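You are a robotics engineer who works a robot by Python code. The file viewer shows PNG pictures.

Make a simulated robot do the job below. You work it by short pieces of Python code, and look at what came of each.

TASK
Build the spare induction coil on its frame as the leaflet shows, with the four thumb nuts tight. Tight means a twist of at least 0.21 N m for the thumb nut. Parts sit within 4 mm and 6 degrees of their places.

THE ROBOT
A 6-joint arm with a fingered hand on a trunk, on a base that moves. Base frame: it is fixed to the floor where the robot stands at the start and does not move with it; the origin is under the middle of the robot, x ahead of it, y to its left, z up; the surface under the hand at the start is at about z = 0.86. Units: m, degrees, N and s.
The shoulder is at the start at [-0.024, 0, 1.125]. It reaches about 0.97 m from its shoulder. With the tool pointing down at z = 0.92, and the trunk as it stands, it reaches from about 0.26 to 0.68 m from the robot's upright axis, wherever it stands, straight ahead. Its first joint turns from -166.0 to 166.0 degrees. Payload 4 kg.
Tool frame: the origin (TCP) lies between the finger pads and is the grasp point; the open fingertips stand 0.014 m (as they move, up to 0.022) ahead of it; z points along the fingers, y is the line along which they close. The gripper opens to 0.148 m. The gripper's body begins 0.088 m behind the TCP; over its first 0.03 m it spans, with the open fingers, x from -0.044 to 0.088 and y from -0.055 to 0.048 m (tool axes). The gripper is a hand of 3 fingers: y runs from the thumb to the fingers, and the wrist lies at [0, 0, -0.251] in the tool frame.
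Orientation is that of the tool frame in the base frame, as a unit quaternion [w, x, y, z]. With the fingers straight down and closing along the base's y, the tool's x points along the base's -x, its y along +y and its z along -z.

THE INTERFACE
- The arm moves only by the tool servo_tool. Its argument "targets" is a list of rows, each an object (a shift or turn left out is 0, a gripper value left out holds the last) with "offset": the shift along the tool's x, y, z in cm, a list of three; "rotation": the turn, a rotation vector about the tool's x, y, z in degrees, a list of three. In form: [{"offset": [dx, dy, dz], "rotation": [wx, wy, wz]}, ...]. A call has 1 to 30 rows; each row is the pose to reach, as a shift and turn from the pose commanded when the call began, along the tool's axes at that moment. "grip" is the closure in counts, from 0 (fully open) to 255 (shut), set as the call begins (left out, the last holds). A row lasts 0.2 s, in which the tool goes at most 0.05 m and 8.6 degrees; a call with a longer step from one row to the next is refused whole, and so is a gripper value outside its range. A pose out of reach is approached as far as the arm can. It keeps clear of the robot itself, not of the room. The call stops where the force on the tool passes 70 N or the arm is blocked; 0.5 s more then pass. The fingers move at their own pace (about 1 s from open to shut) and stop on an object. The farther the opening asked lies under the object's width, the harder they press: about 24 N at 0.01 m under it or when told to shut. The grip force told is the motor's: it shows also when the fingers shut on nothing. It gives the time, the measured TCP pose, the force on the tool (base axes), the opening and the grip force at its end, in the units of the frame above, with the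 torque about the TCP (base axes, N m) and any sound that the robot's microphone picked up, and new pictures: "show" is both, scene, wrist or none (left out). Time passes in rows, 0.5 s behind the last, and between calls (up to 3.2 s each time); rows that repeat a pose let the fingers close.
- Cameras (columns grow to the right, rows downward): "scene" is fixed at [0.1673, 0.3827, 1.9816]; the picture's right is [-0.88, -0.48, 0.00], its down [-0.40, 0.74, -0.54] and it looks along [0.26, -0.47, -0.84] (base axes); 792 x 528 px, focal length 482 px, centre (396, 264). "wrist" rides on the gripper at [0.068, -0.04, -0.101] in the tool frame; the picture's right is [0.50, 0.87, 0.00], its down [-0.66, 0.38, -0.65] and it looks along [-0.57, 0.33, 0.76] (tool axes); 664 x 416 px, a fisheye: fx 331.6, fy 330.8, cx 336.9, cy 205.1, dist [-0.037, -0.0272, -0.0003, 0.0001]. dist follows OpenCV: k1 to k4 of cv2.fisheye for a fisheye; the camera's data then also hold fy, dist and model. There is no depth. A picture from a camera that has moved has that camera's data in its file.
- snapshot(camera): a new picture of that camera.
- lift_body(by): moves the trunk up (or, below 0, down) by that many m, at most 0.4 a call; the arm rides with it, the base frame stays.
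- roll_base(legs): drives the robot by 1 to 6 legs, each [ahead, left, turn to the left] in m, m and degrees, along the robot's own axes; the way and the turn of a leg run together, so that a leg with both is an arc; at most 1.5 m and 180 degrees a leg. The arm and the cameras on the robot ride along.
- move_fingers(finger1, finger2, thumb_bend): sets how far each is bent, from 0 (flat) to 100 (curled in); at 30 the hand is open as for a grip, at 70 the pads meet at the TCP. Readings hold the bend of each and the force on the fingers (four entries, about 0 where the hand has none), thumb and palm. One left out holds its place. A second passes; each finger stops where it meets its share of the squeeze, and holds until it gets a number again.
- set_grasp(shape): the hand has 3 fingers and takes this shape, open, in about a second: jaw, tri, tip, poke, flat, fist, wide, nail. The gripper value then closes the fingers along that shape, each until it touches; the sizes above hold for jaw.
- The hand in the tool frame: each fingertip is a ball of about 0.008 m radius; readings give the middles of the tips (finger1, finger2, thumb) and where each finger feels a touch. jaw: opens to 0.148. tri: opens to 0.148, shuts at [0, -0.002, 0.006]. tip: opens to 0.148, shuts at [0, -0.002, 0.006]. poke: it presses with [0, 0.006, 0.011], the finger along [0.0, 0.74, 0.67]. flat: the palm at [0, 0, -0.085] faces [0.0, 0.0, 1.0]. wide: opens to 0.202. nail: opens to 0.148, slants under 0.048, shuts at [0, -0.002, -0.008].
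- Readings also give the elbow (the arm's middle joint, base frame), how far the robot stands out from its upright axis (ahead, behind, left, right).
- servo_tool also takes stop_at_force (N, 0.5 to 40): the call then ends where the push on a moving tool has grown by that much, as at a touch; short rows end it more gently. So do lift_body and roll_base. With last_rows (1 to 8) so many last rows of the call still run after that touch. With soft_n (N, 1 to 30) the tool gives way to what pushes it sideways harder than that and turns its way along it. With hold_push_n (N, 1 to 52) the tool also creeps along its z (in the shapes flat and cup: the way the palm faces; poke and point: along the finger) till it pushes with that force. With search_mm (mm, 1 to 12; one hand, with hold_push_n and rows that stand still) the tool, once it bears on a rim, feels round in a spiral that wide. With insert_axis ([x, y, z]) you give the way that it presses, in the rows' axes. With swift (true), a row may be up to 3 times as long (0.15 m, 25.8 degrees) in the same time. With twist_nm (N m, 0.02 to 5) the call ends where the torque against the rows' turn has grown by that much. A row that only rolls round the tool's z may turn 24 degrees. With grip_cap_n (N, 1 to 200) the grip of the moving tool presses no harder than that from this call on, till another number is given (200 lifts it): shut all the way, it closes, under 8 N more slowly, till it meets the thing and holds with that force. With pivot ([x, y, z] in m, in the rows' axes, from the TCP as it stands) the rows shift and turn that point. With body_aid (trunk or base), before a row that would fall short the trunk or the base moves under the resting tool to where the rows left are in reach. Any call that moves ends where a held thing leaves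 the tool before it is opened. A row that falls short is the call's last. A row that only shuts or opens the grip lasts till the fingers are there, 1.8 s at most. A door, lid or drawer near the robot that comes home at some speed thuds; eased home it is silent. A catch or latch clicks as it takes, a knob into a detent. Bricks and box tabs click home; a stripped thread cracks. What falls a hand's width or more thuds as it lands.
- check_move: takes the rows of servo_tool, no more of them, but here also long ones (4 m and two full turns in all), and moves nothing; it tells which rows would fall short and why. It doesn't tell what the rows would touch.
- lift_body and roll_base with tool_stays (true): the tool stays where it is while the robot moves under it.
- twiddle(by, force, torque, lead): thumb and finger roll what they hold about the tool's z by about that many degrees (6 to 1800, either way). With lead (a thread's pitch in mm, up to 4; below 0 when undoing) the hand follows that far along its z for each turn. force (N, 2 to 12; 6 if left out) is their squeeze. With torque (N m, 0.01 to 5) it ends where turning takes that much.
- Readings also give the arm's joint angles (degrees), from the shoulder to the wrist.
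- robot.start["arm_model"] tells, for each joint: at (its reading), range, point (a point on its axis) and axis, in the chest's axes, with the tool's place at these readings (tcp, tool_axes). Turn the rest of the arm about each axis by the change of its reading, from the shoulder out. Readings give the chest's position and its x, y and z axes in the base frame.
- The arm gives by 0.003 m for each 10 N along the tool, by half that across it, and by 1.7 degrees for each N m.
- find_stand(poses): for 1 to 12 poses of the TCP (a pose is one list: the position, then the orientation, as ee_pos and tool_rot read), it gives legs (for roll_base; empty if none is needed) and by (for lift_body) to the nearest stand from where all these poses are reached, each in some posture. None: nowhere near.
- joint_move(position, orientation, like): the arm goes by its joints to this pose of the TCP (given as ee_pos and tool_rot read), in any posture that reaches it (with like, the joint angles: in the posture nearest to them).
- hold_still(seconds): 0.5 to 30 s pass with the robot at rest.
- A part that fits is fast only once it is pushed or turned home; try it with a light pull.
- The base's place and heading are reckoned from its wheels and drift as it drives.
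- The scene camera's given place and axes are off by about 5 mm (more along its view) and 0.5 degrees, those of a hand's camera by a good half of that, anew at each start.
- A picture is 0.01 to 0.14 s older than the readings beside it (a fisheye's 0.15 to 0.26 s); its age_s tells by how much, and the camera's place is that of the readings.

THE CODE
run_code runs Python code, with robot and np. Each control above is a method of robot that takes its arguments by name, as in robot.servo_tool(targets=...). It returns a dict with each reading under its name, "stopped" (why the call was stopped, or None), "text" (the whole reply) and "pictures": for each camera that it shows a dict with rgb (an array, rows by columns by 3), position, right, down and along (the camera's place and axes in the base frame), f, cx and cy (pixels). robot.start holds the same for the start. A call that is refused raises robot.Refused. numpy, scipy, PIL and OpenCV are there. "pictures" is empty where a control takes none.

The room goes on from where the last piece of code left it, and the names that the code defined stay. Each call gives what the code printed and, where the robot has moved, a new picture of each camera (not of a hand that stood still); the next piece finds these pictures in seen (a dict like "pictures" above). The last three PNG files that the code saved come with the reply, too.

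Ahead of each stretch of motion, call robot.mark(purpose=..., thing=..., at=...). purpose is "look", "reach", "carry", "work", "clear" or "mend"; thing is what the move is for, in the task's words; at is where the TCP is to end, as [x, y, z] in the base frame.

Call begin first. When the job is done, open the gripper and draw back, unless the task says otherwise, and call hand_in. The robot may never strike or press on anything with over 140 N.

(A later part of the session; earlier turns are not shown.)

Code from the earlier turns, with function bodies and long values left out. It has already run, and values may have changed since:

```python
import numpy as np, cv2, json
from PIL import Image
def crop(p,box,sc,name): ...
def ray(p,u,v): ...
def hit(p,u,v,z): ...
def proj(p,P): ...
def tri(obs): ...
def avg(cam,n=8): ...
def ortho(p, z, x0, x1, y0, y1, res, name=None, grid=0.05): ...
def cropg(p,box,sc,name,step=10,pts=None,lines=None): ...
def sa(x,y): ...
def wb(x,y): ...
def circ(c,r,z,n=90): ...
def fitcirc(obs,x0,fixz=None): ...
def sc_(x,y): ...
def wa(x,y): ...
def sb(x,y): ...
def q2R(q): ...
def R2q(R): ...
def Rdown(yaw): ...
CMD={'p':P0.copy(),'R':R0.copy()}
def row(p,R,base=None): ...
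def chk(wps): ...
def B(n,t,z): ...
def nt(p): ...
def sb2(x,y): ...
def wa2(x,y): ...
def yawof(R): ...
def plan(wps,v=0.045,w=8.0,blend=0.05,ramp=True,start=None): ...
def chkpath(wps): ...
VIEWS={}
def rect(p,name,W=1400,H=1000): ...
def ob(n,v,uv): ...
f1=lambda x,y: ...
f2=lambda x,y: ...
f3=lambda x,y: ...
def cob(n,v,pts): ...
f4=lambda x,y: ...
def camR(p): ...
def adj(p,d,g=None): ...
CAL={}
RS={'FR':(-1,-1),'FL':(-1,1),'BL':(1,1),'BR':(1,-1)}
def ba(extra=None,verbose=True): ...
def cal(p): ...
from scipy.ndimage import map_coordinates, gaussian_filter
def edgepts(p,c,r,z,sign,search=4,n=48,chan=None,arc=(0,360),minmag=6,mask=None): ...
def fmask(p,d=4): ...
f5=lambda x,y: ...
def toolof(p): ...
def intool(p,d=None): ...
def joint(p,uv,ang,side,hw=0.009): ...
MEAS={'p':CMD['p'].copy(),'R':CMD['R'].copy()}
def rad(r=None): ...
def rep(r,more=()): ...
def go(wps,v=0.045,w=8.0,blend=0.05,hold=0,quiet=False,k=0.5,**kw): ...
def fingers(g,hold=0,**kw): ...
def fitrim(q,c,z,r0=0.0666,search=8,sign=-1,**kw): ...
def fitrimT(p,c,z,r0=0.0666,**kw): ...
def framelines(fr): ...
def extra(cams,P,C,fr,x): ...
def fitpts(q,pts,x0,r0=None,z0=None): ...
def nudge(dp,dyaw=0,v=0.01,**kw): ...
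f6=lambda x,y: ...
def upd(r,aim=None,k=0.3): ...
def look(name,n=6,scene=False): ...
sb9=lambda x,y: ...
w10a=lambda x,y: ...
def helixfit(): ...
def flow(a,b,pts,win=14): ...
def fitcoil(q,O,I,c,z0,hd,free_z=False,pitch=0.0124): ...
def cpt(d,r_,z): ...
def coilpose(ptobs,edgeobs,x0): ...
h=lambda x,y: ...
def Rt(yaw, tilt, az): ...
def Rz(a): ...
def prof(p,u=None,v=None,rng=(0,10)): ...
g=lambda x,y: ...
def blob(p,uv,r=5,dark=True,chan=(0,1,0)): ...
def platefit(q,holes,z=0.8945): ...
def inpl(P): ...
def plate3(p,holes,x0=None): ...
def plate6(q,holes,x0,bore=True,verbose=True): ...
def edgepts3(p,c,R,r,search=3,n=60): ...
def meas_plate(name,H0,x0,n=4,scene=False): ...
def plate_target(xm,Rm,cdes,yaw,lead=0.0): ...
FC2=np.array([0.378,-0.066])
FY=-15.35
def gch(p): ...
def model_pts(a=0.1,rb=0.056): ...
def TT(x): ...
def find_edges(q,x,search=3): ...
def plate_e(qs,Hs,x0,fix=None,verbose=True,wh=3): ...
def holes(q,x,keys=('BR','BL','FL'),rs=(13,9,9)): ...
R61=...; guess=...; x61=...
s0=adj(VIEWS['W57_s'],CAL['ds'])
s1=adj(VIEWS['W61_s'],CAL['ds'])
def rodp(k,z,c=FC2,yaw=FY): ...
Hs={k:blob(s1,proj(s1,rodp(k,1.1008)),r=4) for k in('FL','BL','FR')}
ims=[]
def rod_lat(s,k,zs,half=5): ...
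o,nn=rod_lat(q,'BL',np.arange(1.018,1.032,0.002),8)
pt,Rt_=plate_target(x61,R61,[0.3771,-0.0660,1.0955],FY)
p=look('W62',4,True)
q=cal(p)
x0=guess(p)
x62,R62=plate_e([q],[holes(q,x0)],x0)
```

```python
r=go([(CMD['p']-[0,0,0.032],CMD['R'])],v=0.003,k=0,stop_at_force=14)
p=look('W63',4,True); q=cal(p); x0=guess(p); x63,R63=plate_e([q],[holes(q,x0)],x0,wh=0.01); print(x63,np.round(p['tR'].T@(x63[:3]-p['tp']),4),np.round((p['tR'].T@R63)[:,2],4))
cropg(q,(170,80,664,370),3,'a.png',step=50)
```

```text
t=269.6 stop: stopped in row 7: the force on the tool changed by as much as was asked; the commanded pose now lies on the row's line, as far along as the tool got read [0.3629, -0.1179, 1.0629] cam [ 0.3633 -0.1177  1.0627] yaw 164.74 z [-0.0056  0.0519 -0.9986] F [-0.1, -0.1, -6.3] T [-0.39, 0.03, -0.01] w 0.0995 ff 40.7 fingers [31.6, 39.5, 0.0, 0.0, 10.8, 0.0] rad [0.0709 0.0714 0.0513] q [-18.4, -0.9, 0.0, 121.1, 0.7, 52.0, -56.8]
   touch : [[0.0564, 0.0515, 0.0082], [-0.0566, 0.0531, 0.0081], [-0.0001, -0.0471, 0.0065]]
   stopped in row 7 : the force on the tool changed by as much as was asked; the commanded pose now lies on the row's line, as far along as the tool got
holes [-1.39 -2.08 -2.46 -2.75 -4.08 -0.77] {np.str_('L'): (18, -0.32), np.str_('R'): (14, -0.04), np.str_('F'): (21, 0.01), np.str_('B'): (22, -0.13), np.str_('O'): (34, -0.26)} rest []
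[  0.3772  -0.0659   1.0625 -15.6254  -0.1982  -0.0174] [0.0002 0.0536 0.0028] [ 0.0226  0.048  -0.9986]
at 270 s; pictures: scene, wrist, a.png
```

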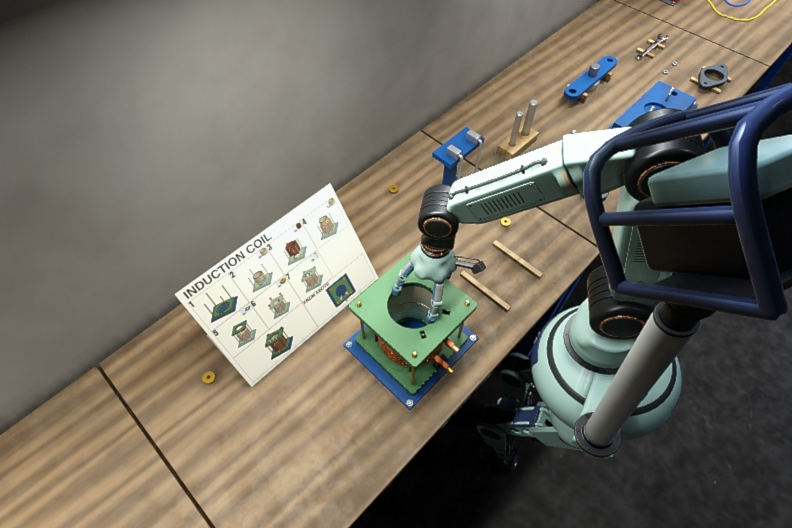

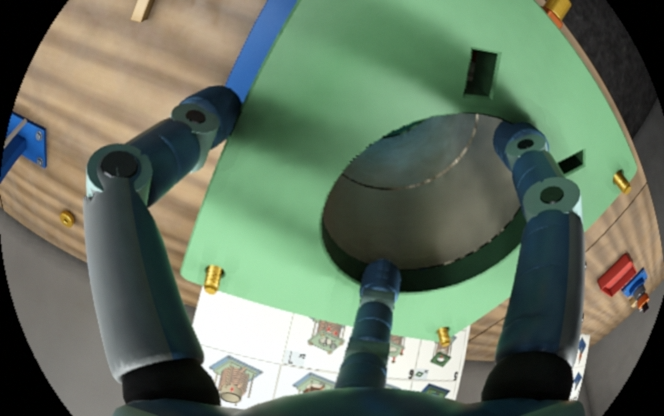

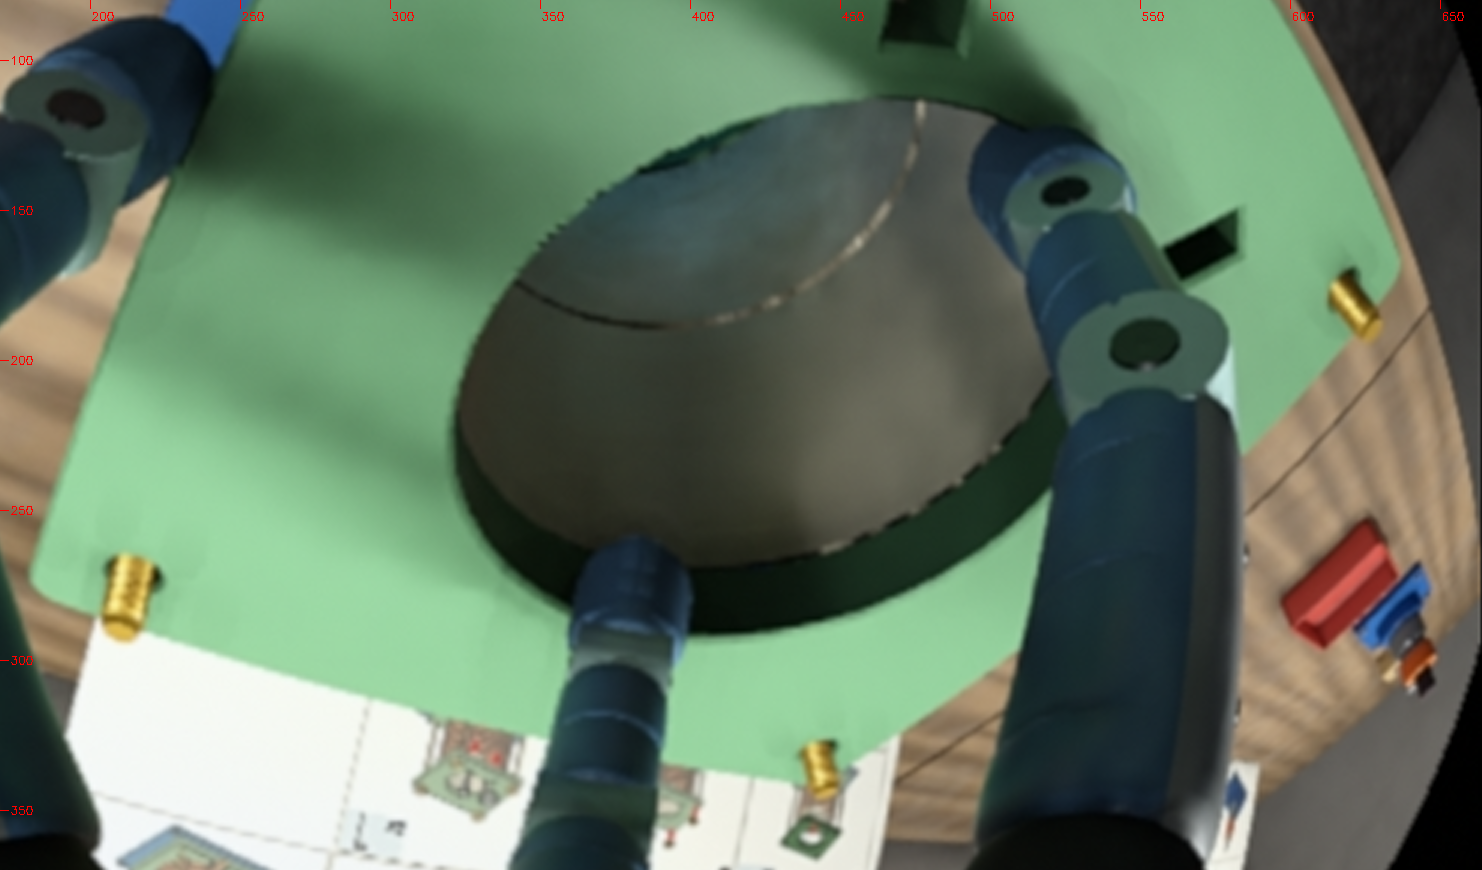

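```python
def ring(x,r,dz,n=90): return [x[:3]+TT(x)@np.array([r*np.cos(a),r*np.sin(a),dz]) for a in np.linspace(0,2*np.pi,n)]
ims=[]
for nm,x in [('W61',x61),('W62',x62),('W63',x63)]:
    qq=cal(VIEWS[nm]); ims.append(cropg(qq,(395,235,505,300),12,None,step=0,pts=ring(x,0.056,0,200)+ring(x,0.056,-0.016,200)+ring(x,0.056,-0.020,100)))
Image.fromarray(np.vstack(ims)).resize((990,1755)).save('a.png')
qq=cal(VIEWS['W56']); cropg(qq,(150,0,620,400),3,'b.png',step=50)
```

```text
at 270 s; pictures: a.png, b.png
```

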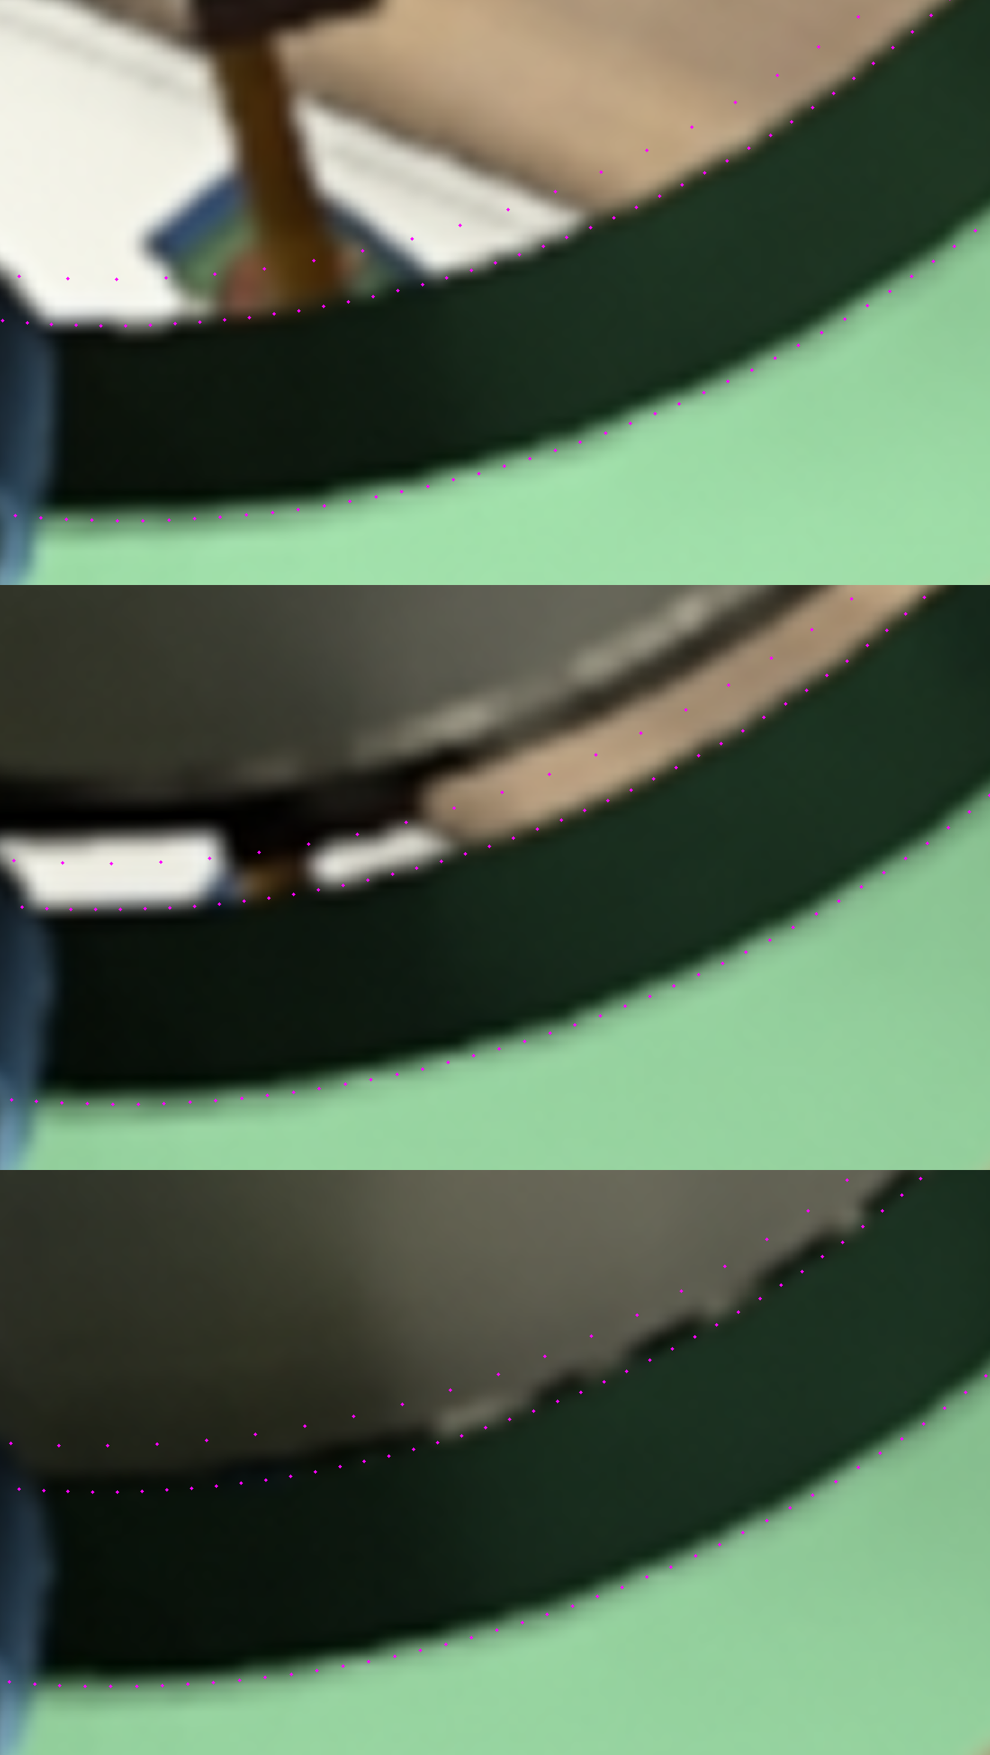

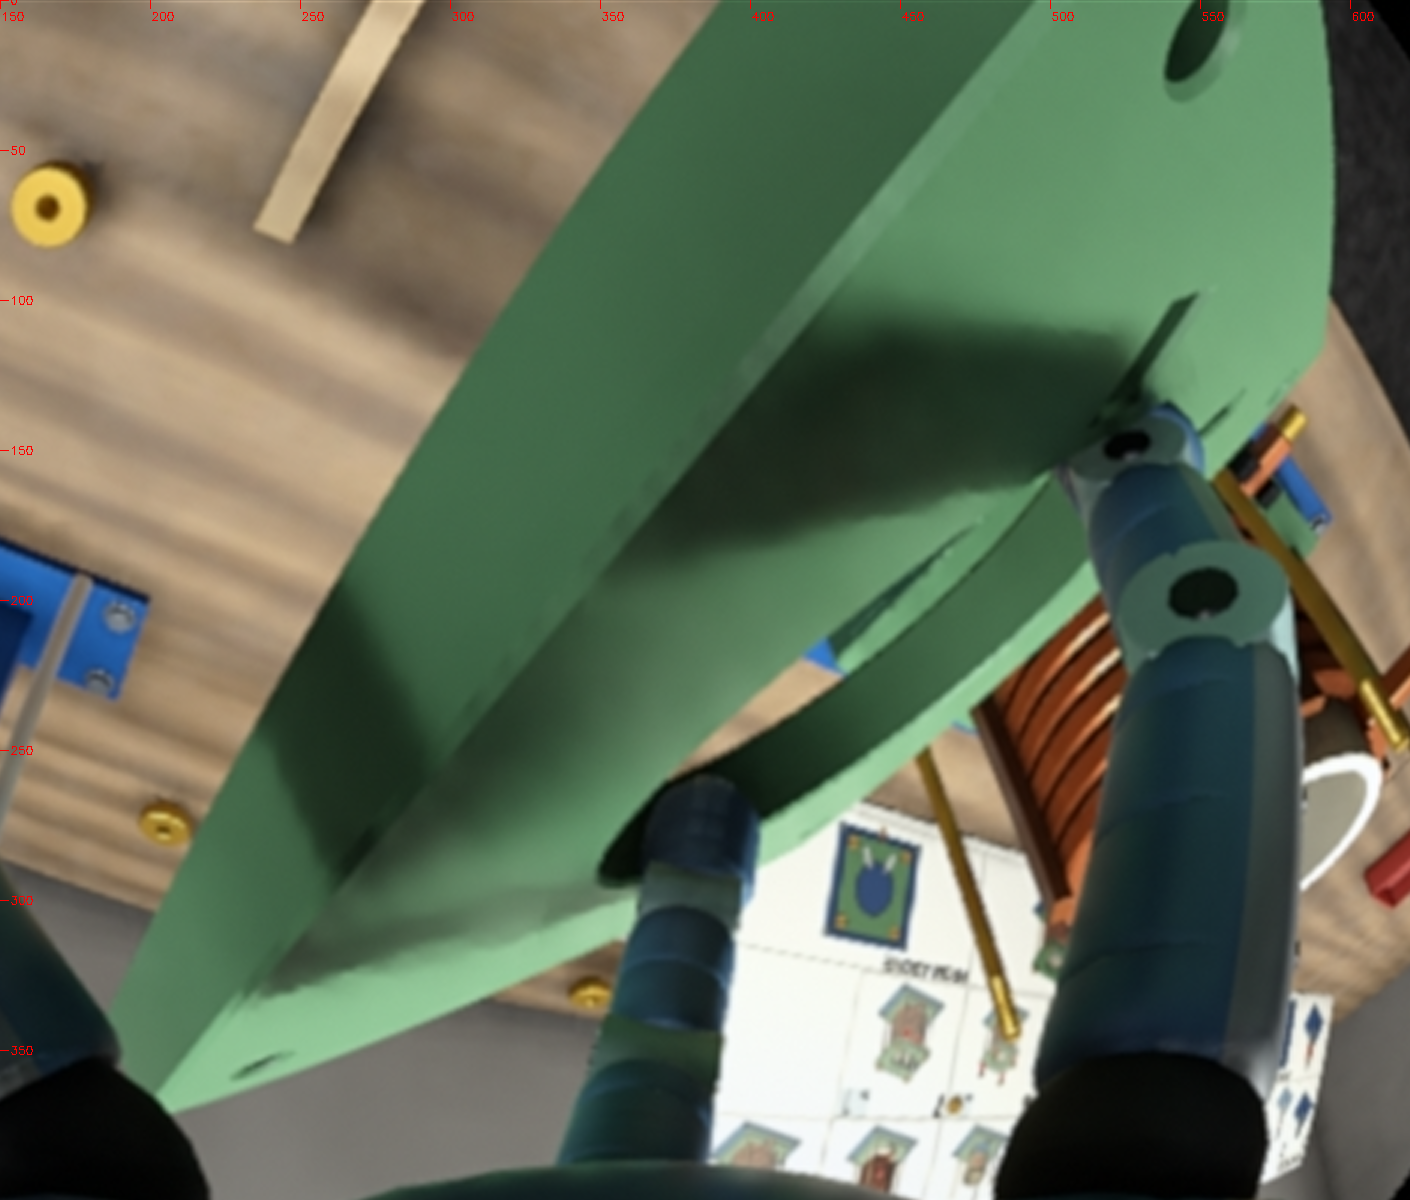

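```python
NA=np.array([0.3144,-0.5232]); ims=[]
for nm in ['W52','W54','W56','w43','w44','W57']:
    qq=cal(VIEWS[nm]); u=proj(qq,np.r_[NA,0.87]); 
    ims.append(cropg(qq,(u[0]-32,u[1]-32,u[0]+32,u[1]+32),8,None,step=10,pts=[np.r_[NA+0.015*np.array([np.cos(a),np.sin(a)]),z] for a in np.linspace(0,6.28,30) for z in (0.876,)])[:511,:511])
Image.fromarray(np.vstack([np.hstack(ims[:3]),np.hstack(ims[3:])])).save('a.png')
FC3=np.array([0.3770,-0.0659]); FY3=-15.5
ROD={k:rodp(k,1.0755,FC3,FY3) for k in RS}; print(ROD)
for k in ROD:
    print(k,[chkpath([(ROD[k]+[0,0,dz],Rdown(164))])[:90] for dz in (0.05,0.02,0)])
for P in [(0.81,-0.191,0.875),(0.753,0.2517,0.875),(0.66,-0.479,0.875)]: print(chkpath([(np.array(P),Rdown(164))]))
print(robot.find_stand(poses=[[0.81,-0.191,0.875,0,0.139,0.990,0]])['text'])
```

```text
{'FR': array([ 0.2756995 , -0.12321307,  1.0755    ]), 'FL': array([0.31968693, 0.0354005 , 1.0755    ]), 'BL': array([ 0.4783005 , -0.00858693,  1.0755    ]), 'BR': array([ 0.43431307, -0.1672005 ,  1.0755    ])}
FR ['every row is in reach', 'every row is in reach', 'every row is in reach']
FL ['every row is in reach', 'every row is in reach', 'every row is in reach']
BL ['every row is in reach', 'every row is in reach', 'every row is in reach']
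BR ['every row is in reach', 'every row is in reach', 'every row is in reach']
would fall short: row 1 (row 1: the arm is stretched; short by 0.094 m and 0.0 degrees; no clear posture reaches the last pose from here; it does with the base 0.2 m ahead and 0.0 to the left; with body_aid the robot looks for a place from which the rows are in reach)
would fall short: row 1 (row 1: the arm is stretched; short by 0.189 m and 1.0 degrees; no clear posture reaches the last pose from here; it does with the base 0.3 m ahead and 0.0 to the left; with body_aid the robot looks for a place from which the rows are in reach)
every row is in reach
legs: [[0.225, 0.225, 0.0]]
by: -0.2
at 270 s; pictures: scene, wrist, a.png
```

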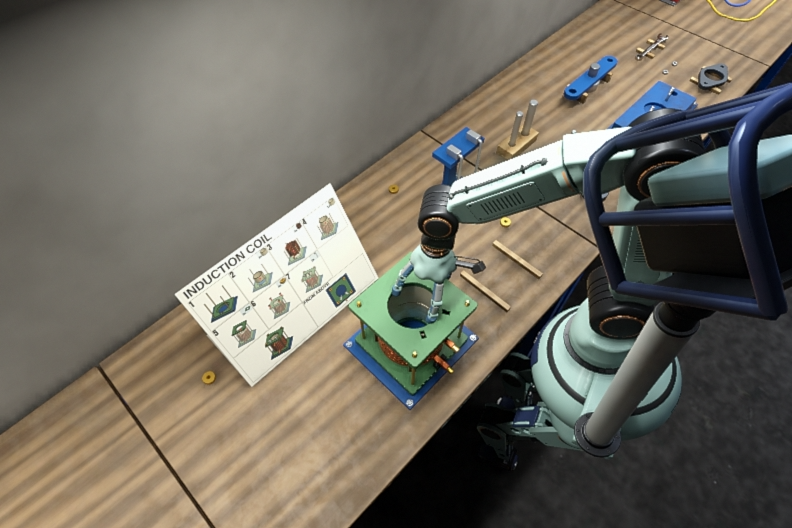

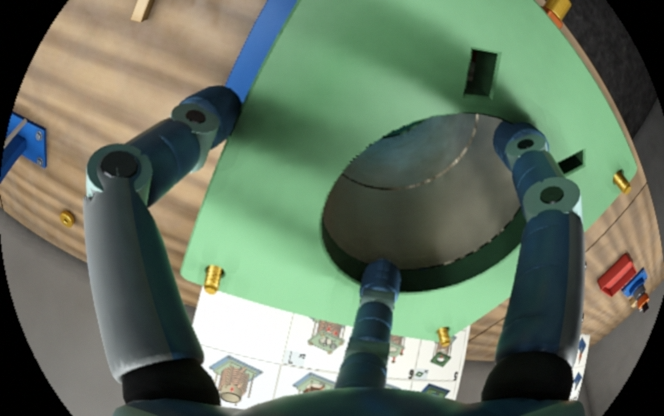

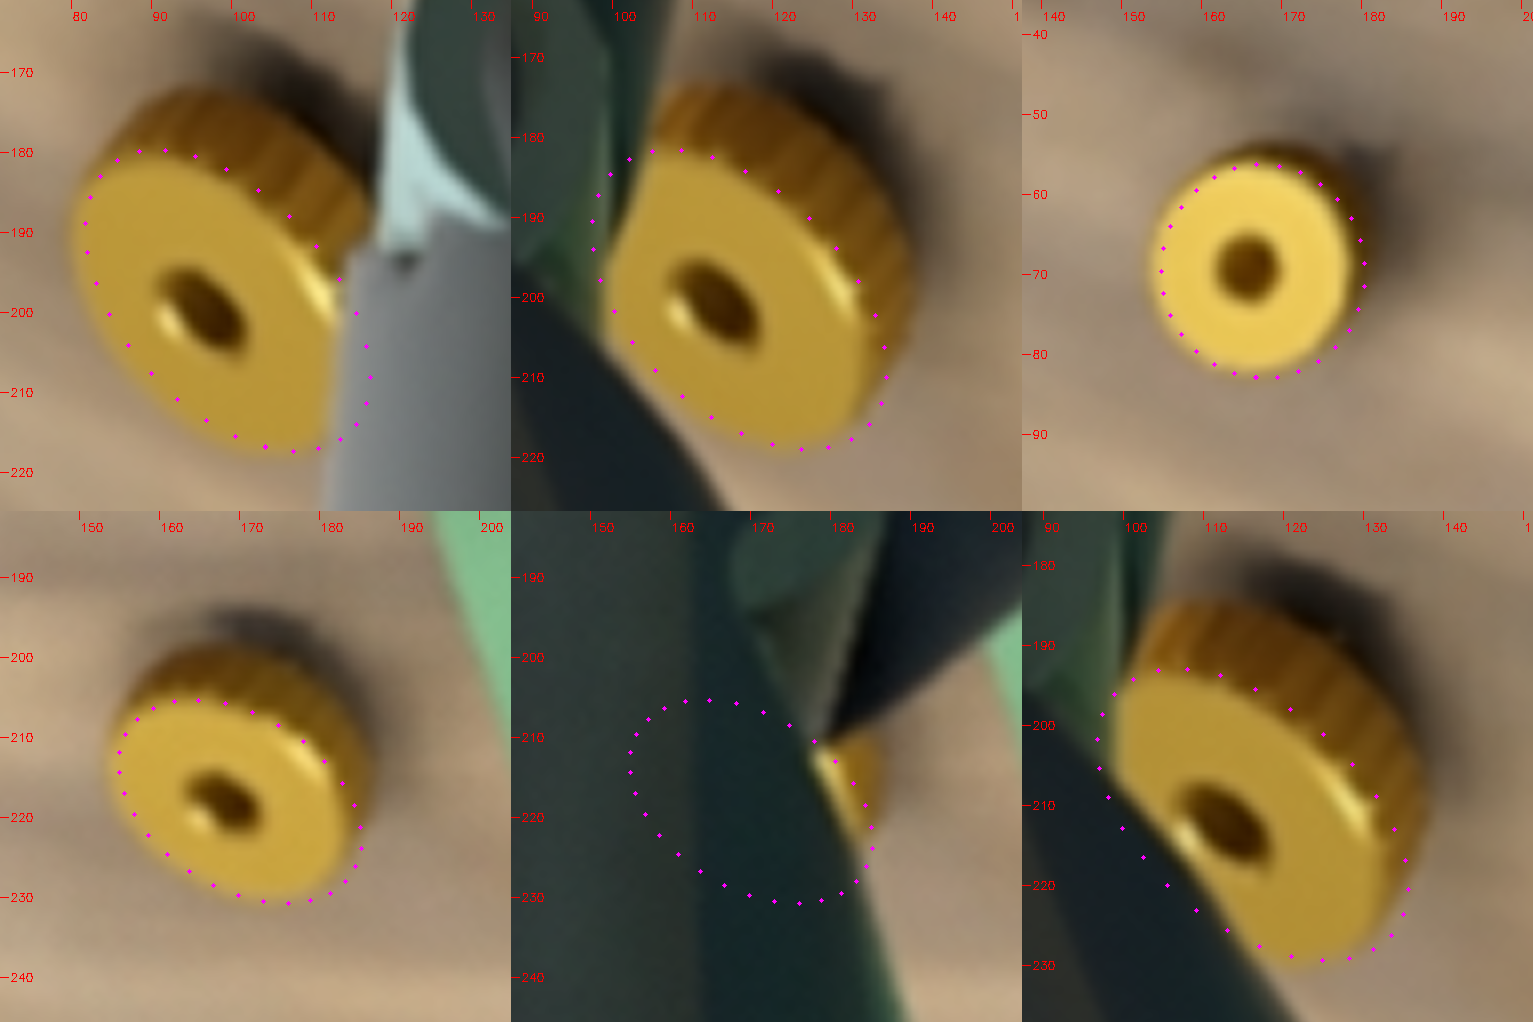

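```python
NA3,res=tri([(cal(VIEWS[n]),*uv) for n,uv in [('W52',(96.3,200)),('W54',(113,201)),('W56',(166,69.3)),('w43',(168.3,218.3)),('W57',(112.5,213))]]); print(np.round(NA3,4),res)
r=go([(CMD['p']-[0,0,0.003],CMD['R'])],v=0.003,k=0)
robot.mark(purpose='clear',thing='top plate',at=[0.365,-0.125,1.115])
A0=(CMD['p'].copy(),CMD['R'].copy())
r=upd(robot.move_fingers(thumb_bend=38),A0,0); rep(r); print(r['fingertips'])
r=upd(robot.move_fingers(finger1=60,finger2=60),A0,0); rep(r); print(r['fingertips'])
```

```text
[ 0.3134 -0.524   0.8777] [array([ 0.1, -0.5]), array([-0.2,  0.3]), array([0.2, 0. ]), array([-0.4,  0.7]), array([ 0.6, -0.6])]
t=270.1 stop: None read [0.3629, -0.1181, 1.0625] cam [ 0.3632 -0.118   1.0629] yaw 164.72 z [-0.005   0.0567 -0.9984] F [-1.2, -1.1, 2.4] T [-0.17, -0.02, 0.02] w 0.0995 ff 40.7 fingers [32.0, 40.1, 0.1, 0.0, 10.4, 0.1] rad [0.0709 0.0727 0.0513] q [-18.2, -0.9, 0.0, 121.2, 1.0, 51.7, -57.2]
   touch : [[0.056, 0.052, 0.0083], [-0.0569, 0.0532, 0.0072], [-0.0004, -0.0466, 0.0068]]
t=271.0 stop: None read [0.3642, -0.1166, 1.063] cam [ 0.3641 -0.1165  1.0632] yaw 164.78 z [-0.0013  0.0683 -0.9977] F [2.9, 3.9, 3.1] T [0.19, 0.09, 0.02] w 0.1052 ff 35.0 fingers [33.0, 38.3, 0.0, 0.0, 0.1, 0.0] rad [0.0697 0.0692 0.0607] q [-17.9, -1.0, 0.0, 121.2, 1.9, 51.4, -58.1]
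   mean force : [1.28, 2.54, 2.52]
   touch : [[0.0559, 0.0494, 0.0098], [-0.0571, 0.0502, 0.009], None]
[[0.0483, 0.0502, 0.0103], [-0.0474, 0.0504, 0.0092], [0.0001, -0.0607, 0.0076]]
t=272.0 stop: None read [0.364, -0.1164, 1.0627] cam [ 0.3645 -0.1163  1.0624] yaw 164.59 z [ 0.0018  0.0646 -0.9979] F [2.8, 5.6, 0.1] T [0.05, -0.08, -0.11] w 0.0978 ff 6.6 fingers [6.8, 5.9, 0.0, 0.0, 0.1, 0.0] rad [0.0625 0.063  0.0592] q [-18.1, -1.1, 0.0, 121.3, 1.6, 51.3, -57.6]
   mean force : [2.69, 5.16, 1.93]
   touch : [[0.0547, 0.0433, 0.01], [-0.0552, 0.042, 0.0033], None]
[[0.0458, 0.0426, 0.01], [-0.0457, 0.0434, 0.0092], [0.0005, -0.0592, 0.007]]
at 272 s; pictures: scene, wrist
```

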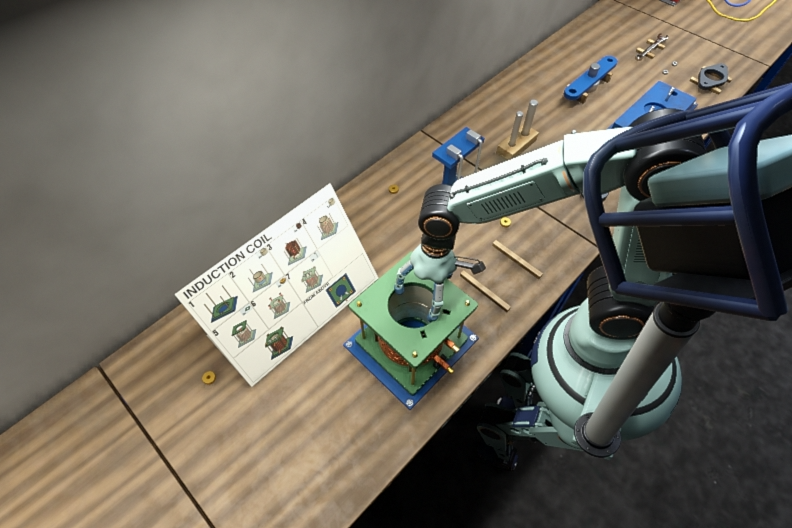

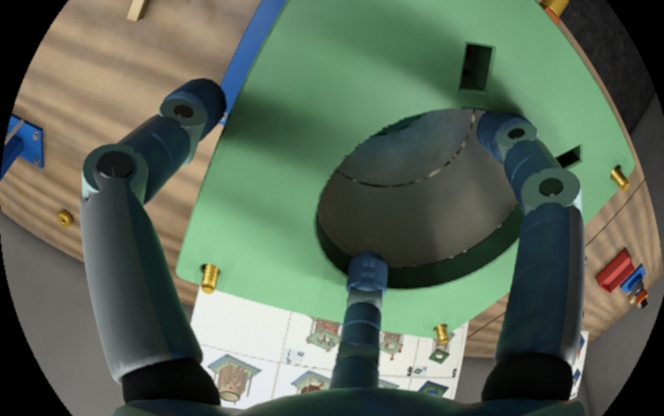

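```python
r=go([(CMD['p']+[0,0,0.016],CMD['R'])],v=0.006,k=0); print(r['fingertips'])
if max(r['finger forces'])<2 and r['ft_force'][2]>-4:
    r=go([(CMD['p']+[0,0,0.03],Rdown(164.5)),(np.array([0.372,-0.15,1.125]),Rdown(164.5))],v=0.025,k=0)
    p=look('W64',4,True)
```

```text
t=273.5 stop: stopped in row 4: the held thing left the tool; the commanded pose is now the measured one read [0.3635, -0.118, 1.0783] cam [ 0.3631 -0.1179  1.0785] yaw 164.70 z [ 0.002   0.0635 -0.998 ] F [0.1, 0.4, -1.1] T [-0.02, -0.02, 0.0] w 0.1031 ff 0.1 fingers [0.1, 0.1, 0.0, 0.0, 0.0, 0.0] rad [0.0697 0.0667 0.0639] q [-18.1, -2.5, 0.0, 120.2, 1.3, 53.9, -57.5]
   stopped in row 4 : the held thing left the tool; the commanded pose is now the measured one
[[0.0585, 0.0379, 0.008], [-0.0584, 0.0323, 0.0082], [0.0001, -0.0639, 0.0065]]
t=274.8 stop: None read [0.3728, -0.15, 1.1234] cam [ 0.3728 -0.1498  1.1233] yaw 164.82 z [-0.0067 -0.0026 -1.    ] F [0.4, -0.8, 0.1] T [0.02, 0.02, 0.0] w 0.1061 ff 0.1 fingers [0.0, 0.1, 0.0, 0.0, 0.1, 0.1] rad [0.0697 0.0665 0.0674] q [-15.4, -4.5, 0.0, 114.2, -2.3, 63.4, -58.3]
at 275 s; pictures: scene, wrist
```

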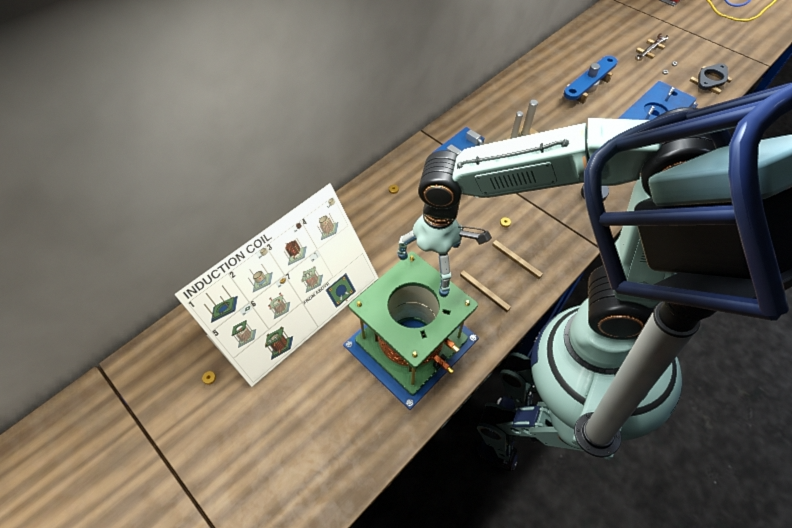

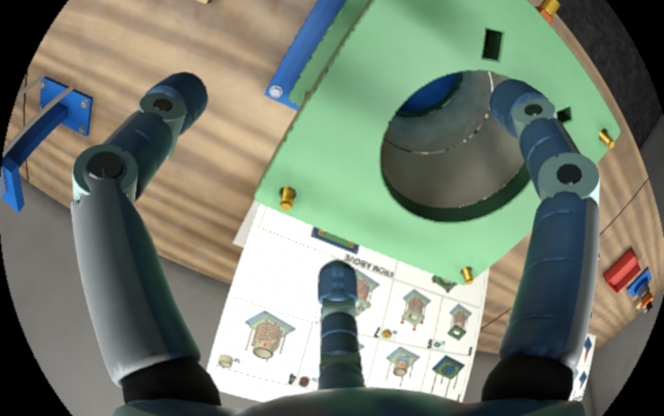

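```python
p=VIEWS['W64']; q=cal(p); x0=np.array([0.377,-0.066,1.062,-15.5,0,0])
x64,R64=plate_e([q],[holes(q,x0)],x0,wh=0.001); print(x64)
ims=[]
for k in ('BR','BL','FL'):
    u=proj(q,ROD[k]); ims.append(cropg(q,(u[0]-20,u[1]-25,u[0]+20,u[1]+15),13,None,step=5,pts=[ROD[k],ROD[k]-[0,0,0.0135]])[:519,:519])
s=adj(VIEWS['W64_s'],CAL['ds'])
Image.fromarray(np.hstack(ims)).save('a.png'); cropg(s,(335,245,490,410),7,'b.png',step=20)
cropg(q,(200,215,500,410),5,'c.png',step=0)
```

```text
holes [-1.09 -2.43 -1.97 -3.29 -2.58  0.17] {np.str_('L'): (13, -0.22), np.str_('R'): (20, 0.02), np.str_('F'): (21, -0.03), np.str_('B'): (23, -0.06), np.str_('O'): (38, -0.13)} rest []
[  0.3774  -0.0673   1.0621 -15.4246   0.0261   0.0105]
at 275 s; pictures: a.png, b.png, c.png
```

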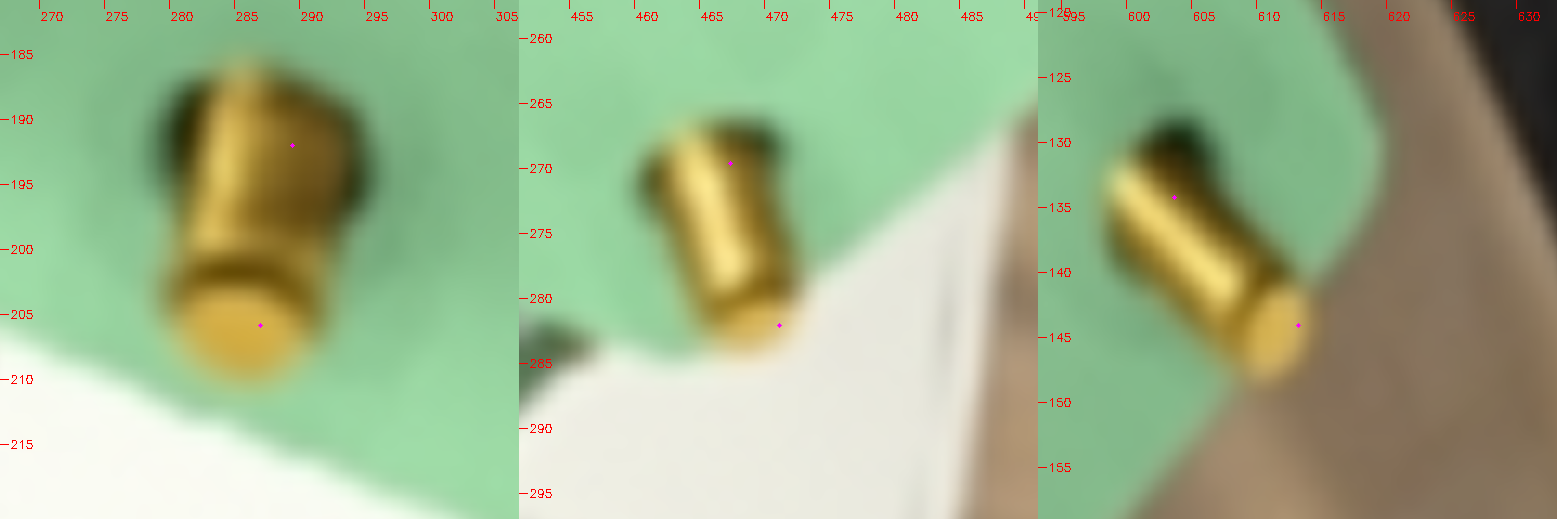

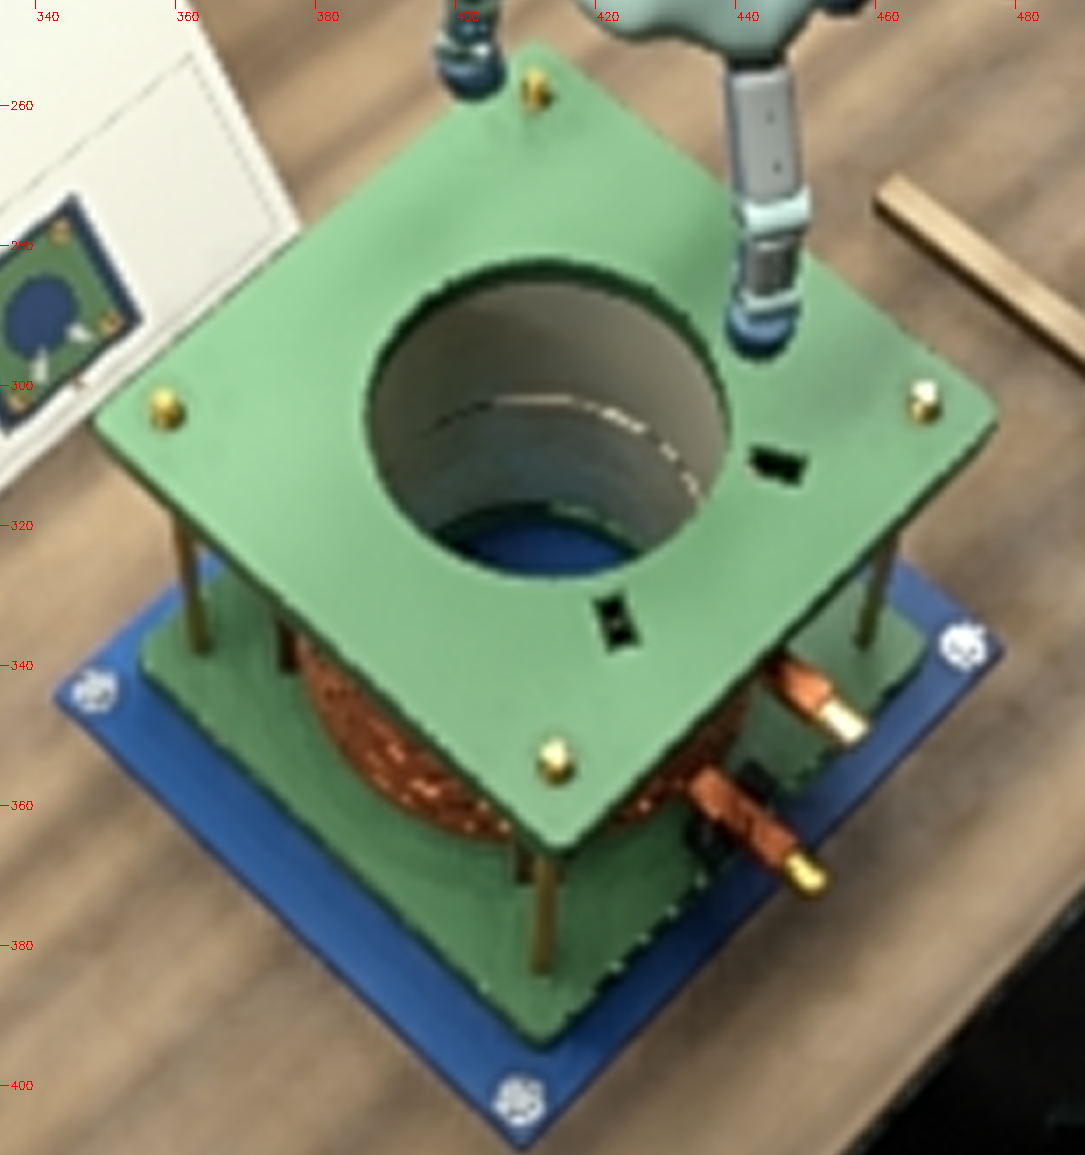

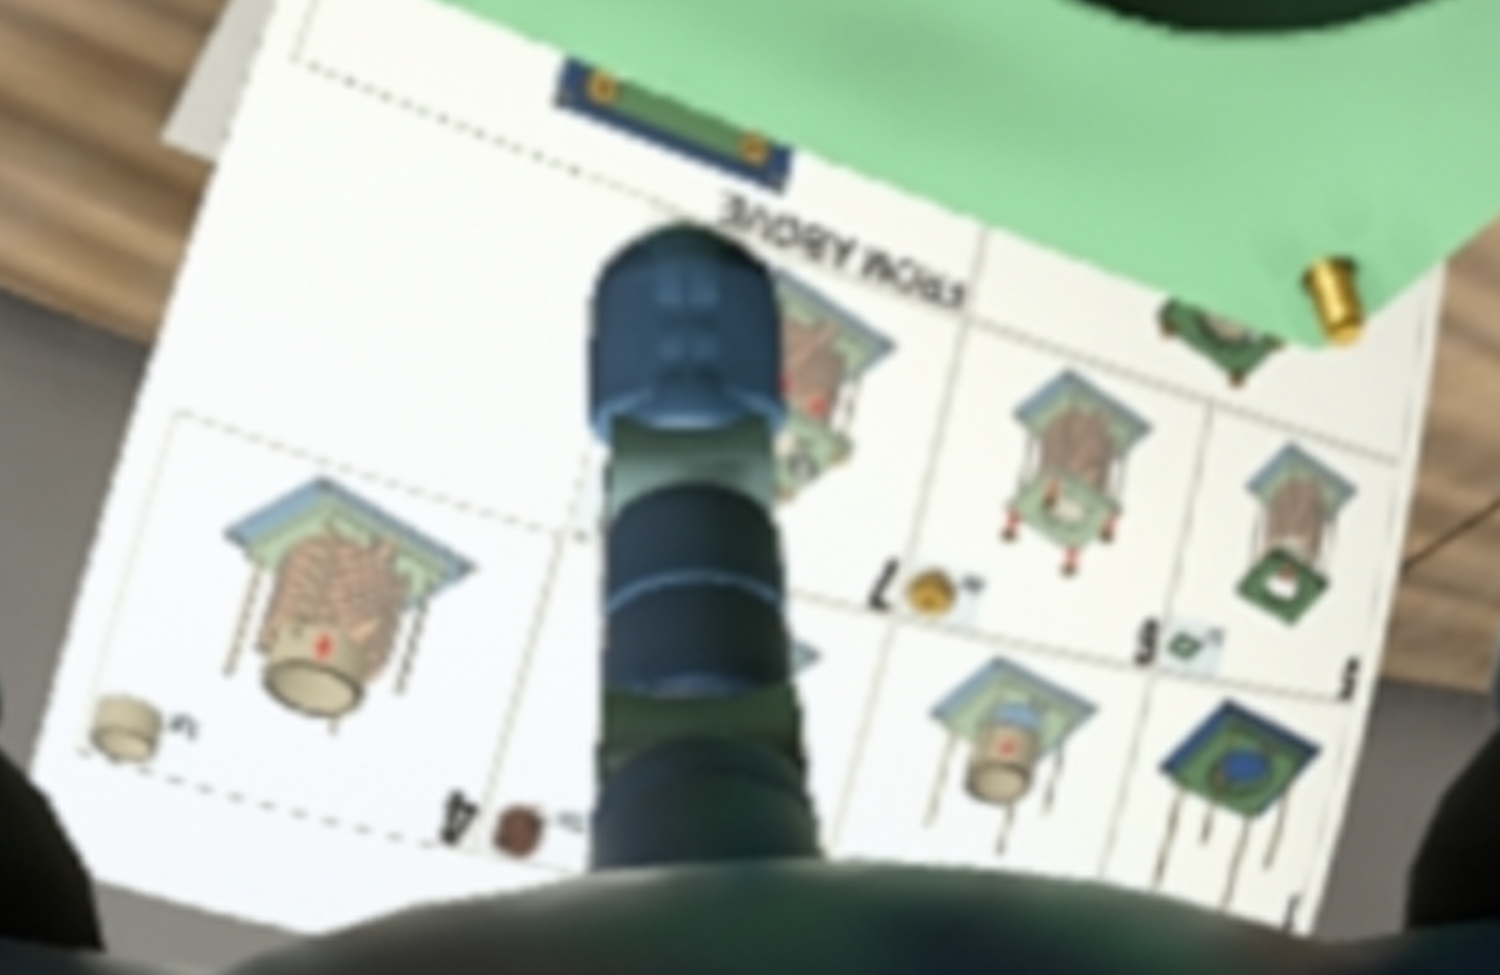

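```python
for k,uv in dict(BR=(285.5,206.2),BL=(469,282.3),FL=(611.6,144.5)).items(): print(k,np.round(hit(q,*uv,1.0755)-ROD[k],4))
RN=Rdown(164.5); g=np.r_[NA3[:2],0.8795]
robot.mark(purpose='reach',thing='thumb nut',at=g.round(4).tolist())
r=upd(robot.set_grasp(shape='tip'),(CMD['p'].copy(),CMD['R'].copy()),0.5); print(r['fingertips'])
WP=[(np.array([0.355,-0.30,1.10]),RN),(g+[0.003,0.02,0.07],RN),(g+[0,0,0.022],RN)]
c=chkpath(plan(WP)); print(c)
if c.startswith('every'):
    r=go(WP,v=0.04,grip=175); print(r['fingertips'])
    p=look('N1',3)
```

```text
BR [ 0.0006 -0.0008  0.    ]
BL [ 0.0007 -0.0018  0.    ]
FL [ 0.0011 -0.0016  0.    ]
[[0.0712, 0.0409, 0.0056], [-0.071, 0.0413, 0.0058], [0.0, -0.0811, 0.006]]
every row is in reach
t=278.7 stop: None read [0.3122, -0.5249, 0.9021] cam [ 0.3131 -0.5238  0.9014] yaw 164.40 z [-0.0018  0.0013 -1.    ] F [-0.6, 0.3, 0.7] T [0.01, 0.01, 0.04] w 0.045 ff 0.0 fingers [0.0, 0.0, 0.0, 0.1, 0.0, 0.0] rad [0.0316 0.0299 0.031 ] q [43.0, 23.5, 0.0, 121.4, 10.4, 30.0, -126.1]
[[0.0272, 0.016, 0.0065], [-0.0259, 0.0149, 0.0059], [0.0001, -0.031, 0.007]]
at 279 s; pictures: scene, wrist
```

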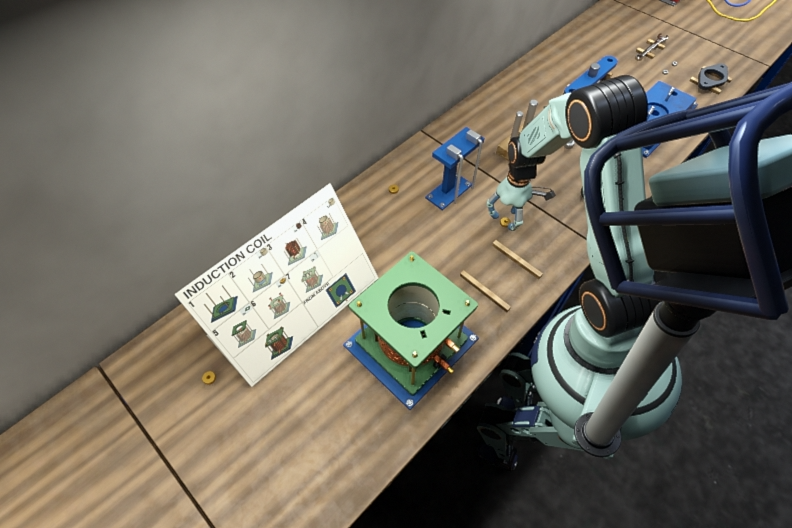

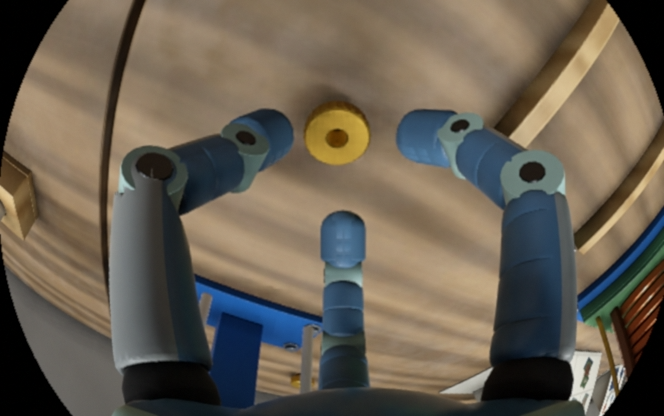

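```python
def yel(p): g=p['rgb'].astype(float); return gaussian_filter((g[...,0]+g[...,1])/2-g[...,2]*1.3,0.6)
def nut_edges(q,c,R,r,search=4,n=72,dz=0.0,arc=None):
    Y=yel(q); mask=fmask(q,3); out=[]
    for a in np.linspace(0,2*np.pi,n,endpoint=False):
        d=R@np.array([np.cos(a),np.sin(a),0]); t=R@np.array([-np.sin(a),np.cos(a),0]); P=c+r*d+dz*R[:,2]
        u=proj(q,P); tt=proj(q,P+1e-3*t)-u; tt/=np.linalg.norm(tt); nn=np.array([tt[1],-tt[0]])
        if nn@(proj(q,P+1e-3*d)-u)<0: nn=-nn
        ss=np.arange(-search,search+.01,0.2); U=u+ss[:,None]*nn
        if U.min()<2 or U[:,0].max()>Y.shape[1]-3 or U[:,1].max()>Y.shape[0]-3 or mask[U[:,1].astype(int),U[:,0].astype(int)].any(): continue
        gr=-np.gradient(map_coordinates(Y,[U[:,1],U[:,0]],order=3,prefilter=False),ss); i=gr.argmax()
        if gr[i]<5 or i<2 or i>len(ss)-3: continue
        w=np.clip(gr-0.6*gr[i],0,None); w[np.abs(ss-ss[i])>2]=0
        v=q['position']-P; out.append((a,nn,u+(w@ss/w.sum())*nn,(v@d)/np.linalg.norm(v)))
    return out
p=VIEWS['N1']; q=cal(p)
cropg(q,(295,92,380,175),12,'a.png',step=10,pts=[NA3+[0.015*np.cos(a),0.015*np.sin(a),dz] for a in np.linspace(0,6.28,40) for dz in(0,-0.008)]+[NA3])
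```

```text
at 279 s; pictures: a.png
```

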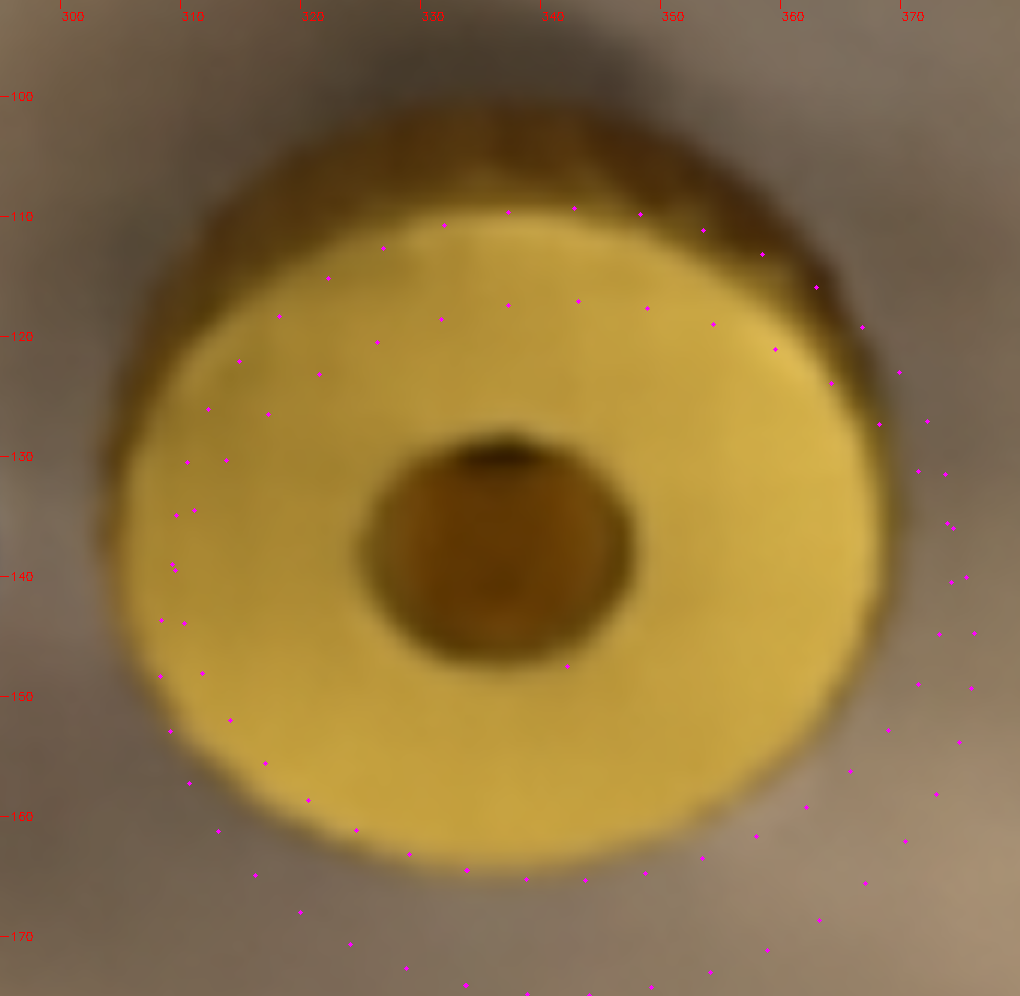

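```python
pp=robot.snapshot(camera='wrist')['pictures']['wrist']; cp,cR=toolof(pp); print(np.round(cp,4),yawof(cR),np.round(cR[:,2],4),MEAS['p'],MEAS['R'][:,2])
p=look('N1b',4); q=cal(p)
cropg(q,(295,92,380,175),12,'a.png',step=10,pts=[NA3+[0.015*np.cos(a),0.015*np.sin(a),dz] for a in np.linspace(0,6.28,40) for dz in(0,-0.008)]+[NA3])
print(np.round(hit(q,336.7,138,0.8777),4),np.round(hit(q,336.7,138,0.874),4))
print(np.round(proj(intool(p),p['tips']),1))
for nm in ['W57_s','W64_s']:
    s=adj(VIEWS[nm],CAL['ds']); uv=blob(s,(505,222),r=8,dark=False,chan=(1,1,-2)); print(uv,np.round(hit(s,*uv,0.875),4))
s=adj(avg('scene',4),CAL['ds']); cropg(s,(480,195,535,240),16,'b.png',step=10,pts=[NA3]+[p['tp']+p['tR']@t for t in p['tips']])
```

```text
[ 0.3139 -0.5226  0.9008] 164.321916027847 [-0.0019  0.0003 -1.    ] [ 0.31306817 -0.52376142  0.90143012] [-0.00180803  0.00127671 -0.99999755]
[ 0.3093 -0.5276  0.8777] [ 0.3114 -0.527   0.874 ]
[[416.6 136.8]
 [342.4 224. ]
 [273.1 134.9]]
(np.float64(504.41), np.float64(220.47)) [ 0.3176 -0.5253  0.875 ]
(np.float64(505.22), np.float64(221.08)) [ 0.3147 -0.5243  0.875 ]
at 279 s; pictures: a.png, b.png
```

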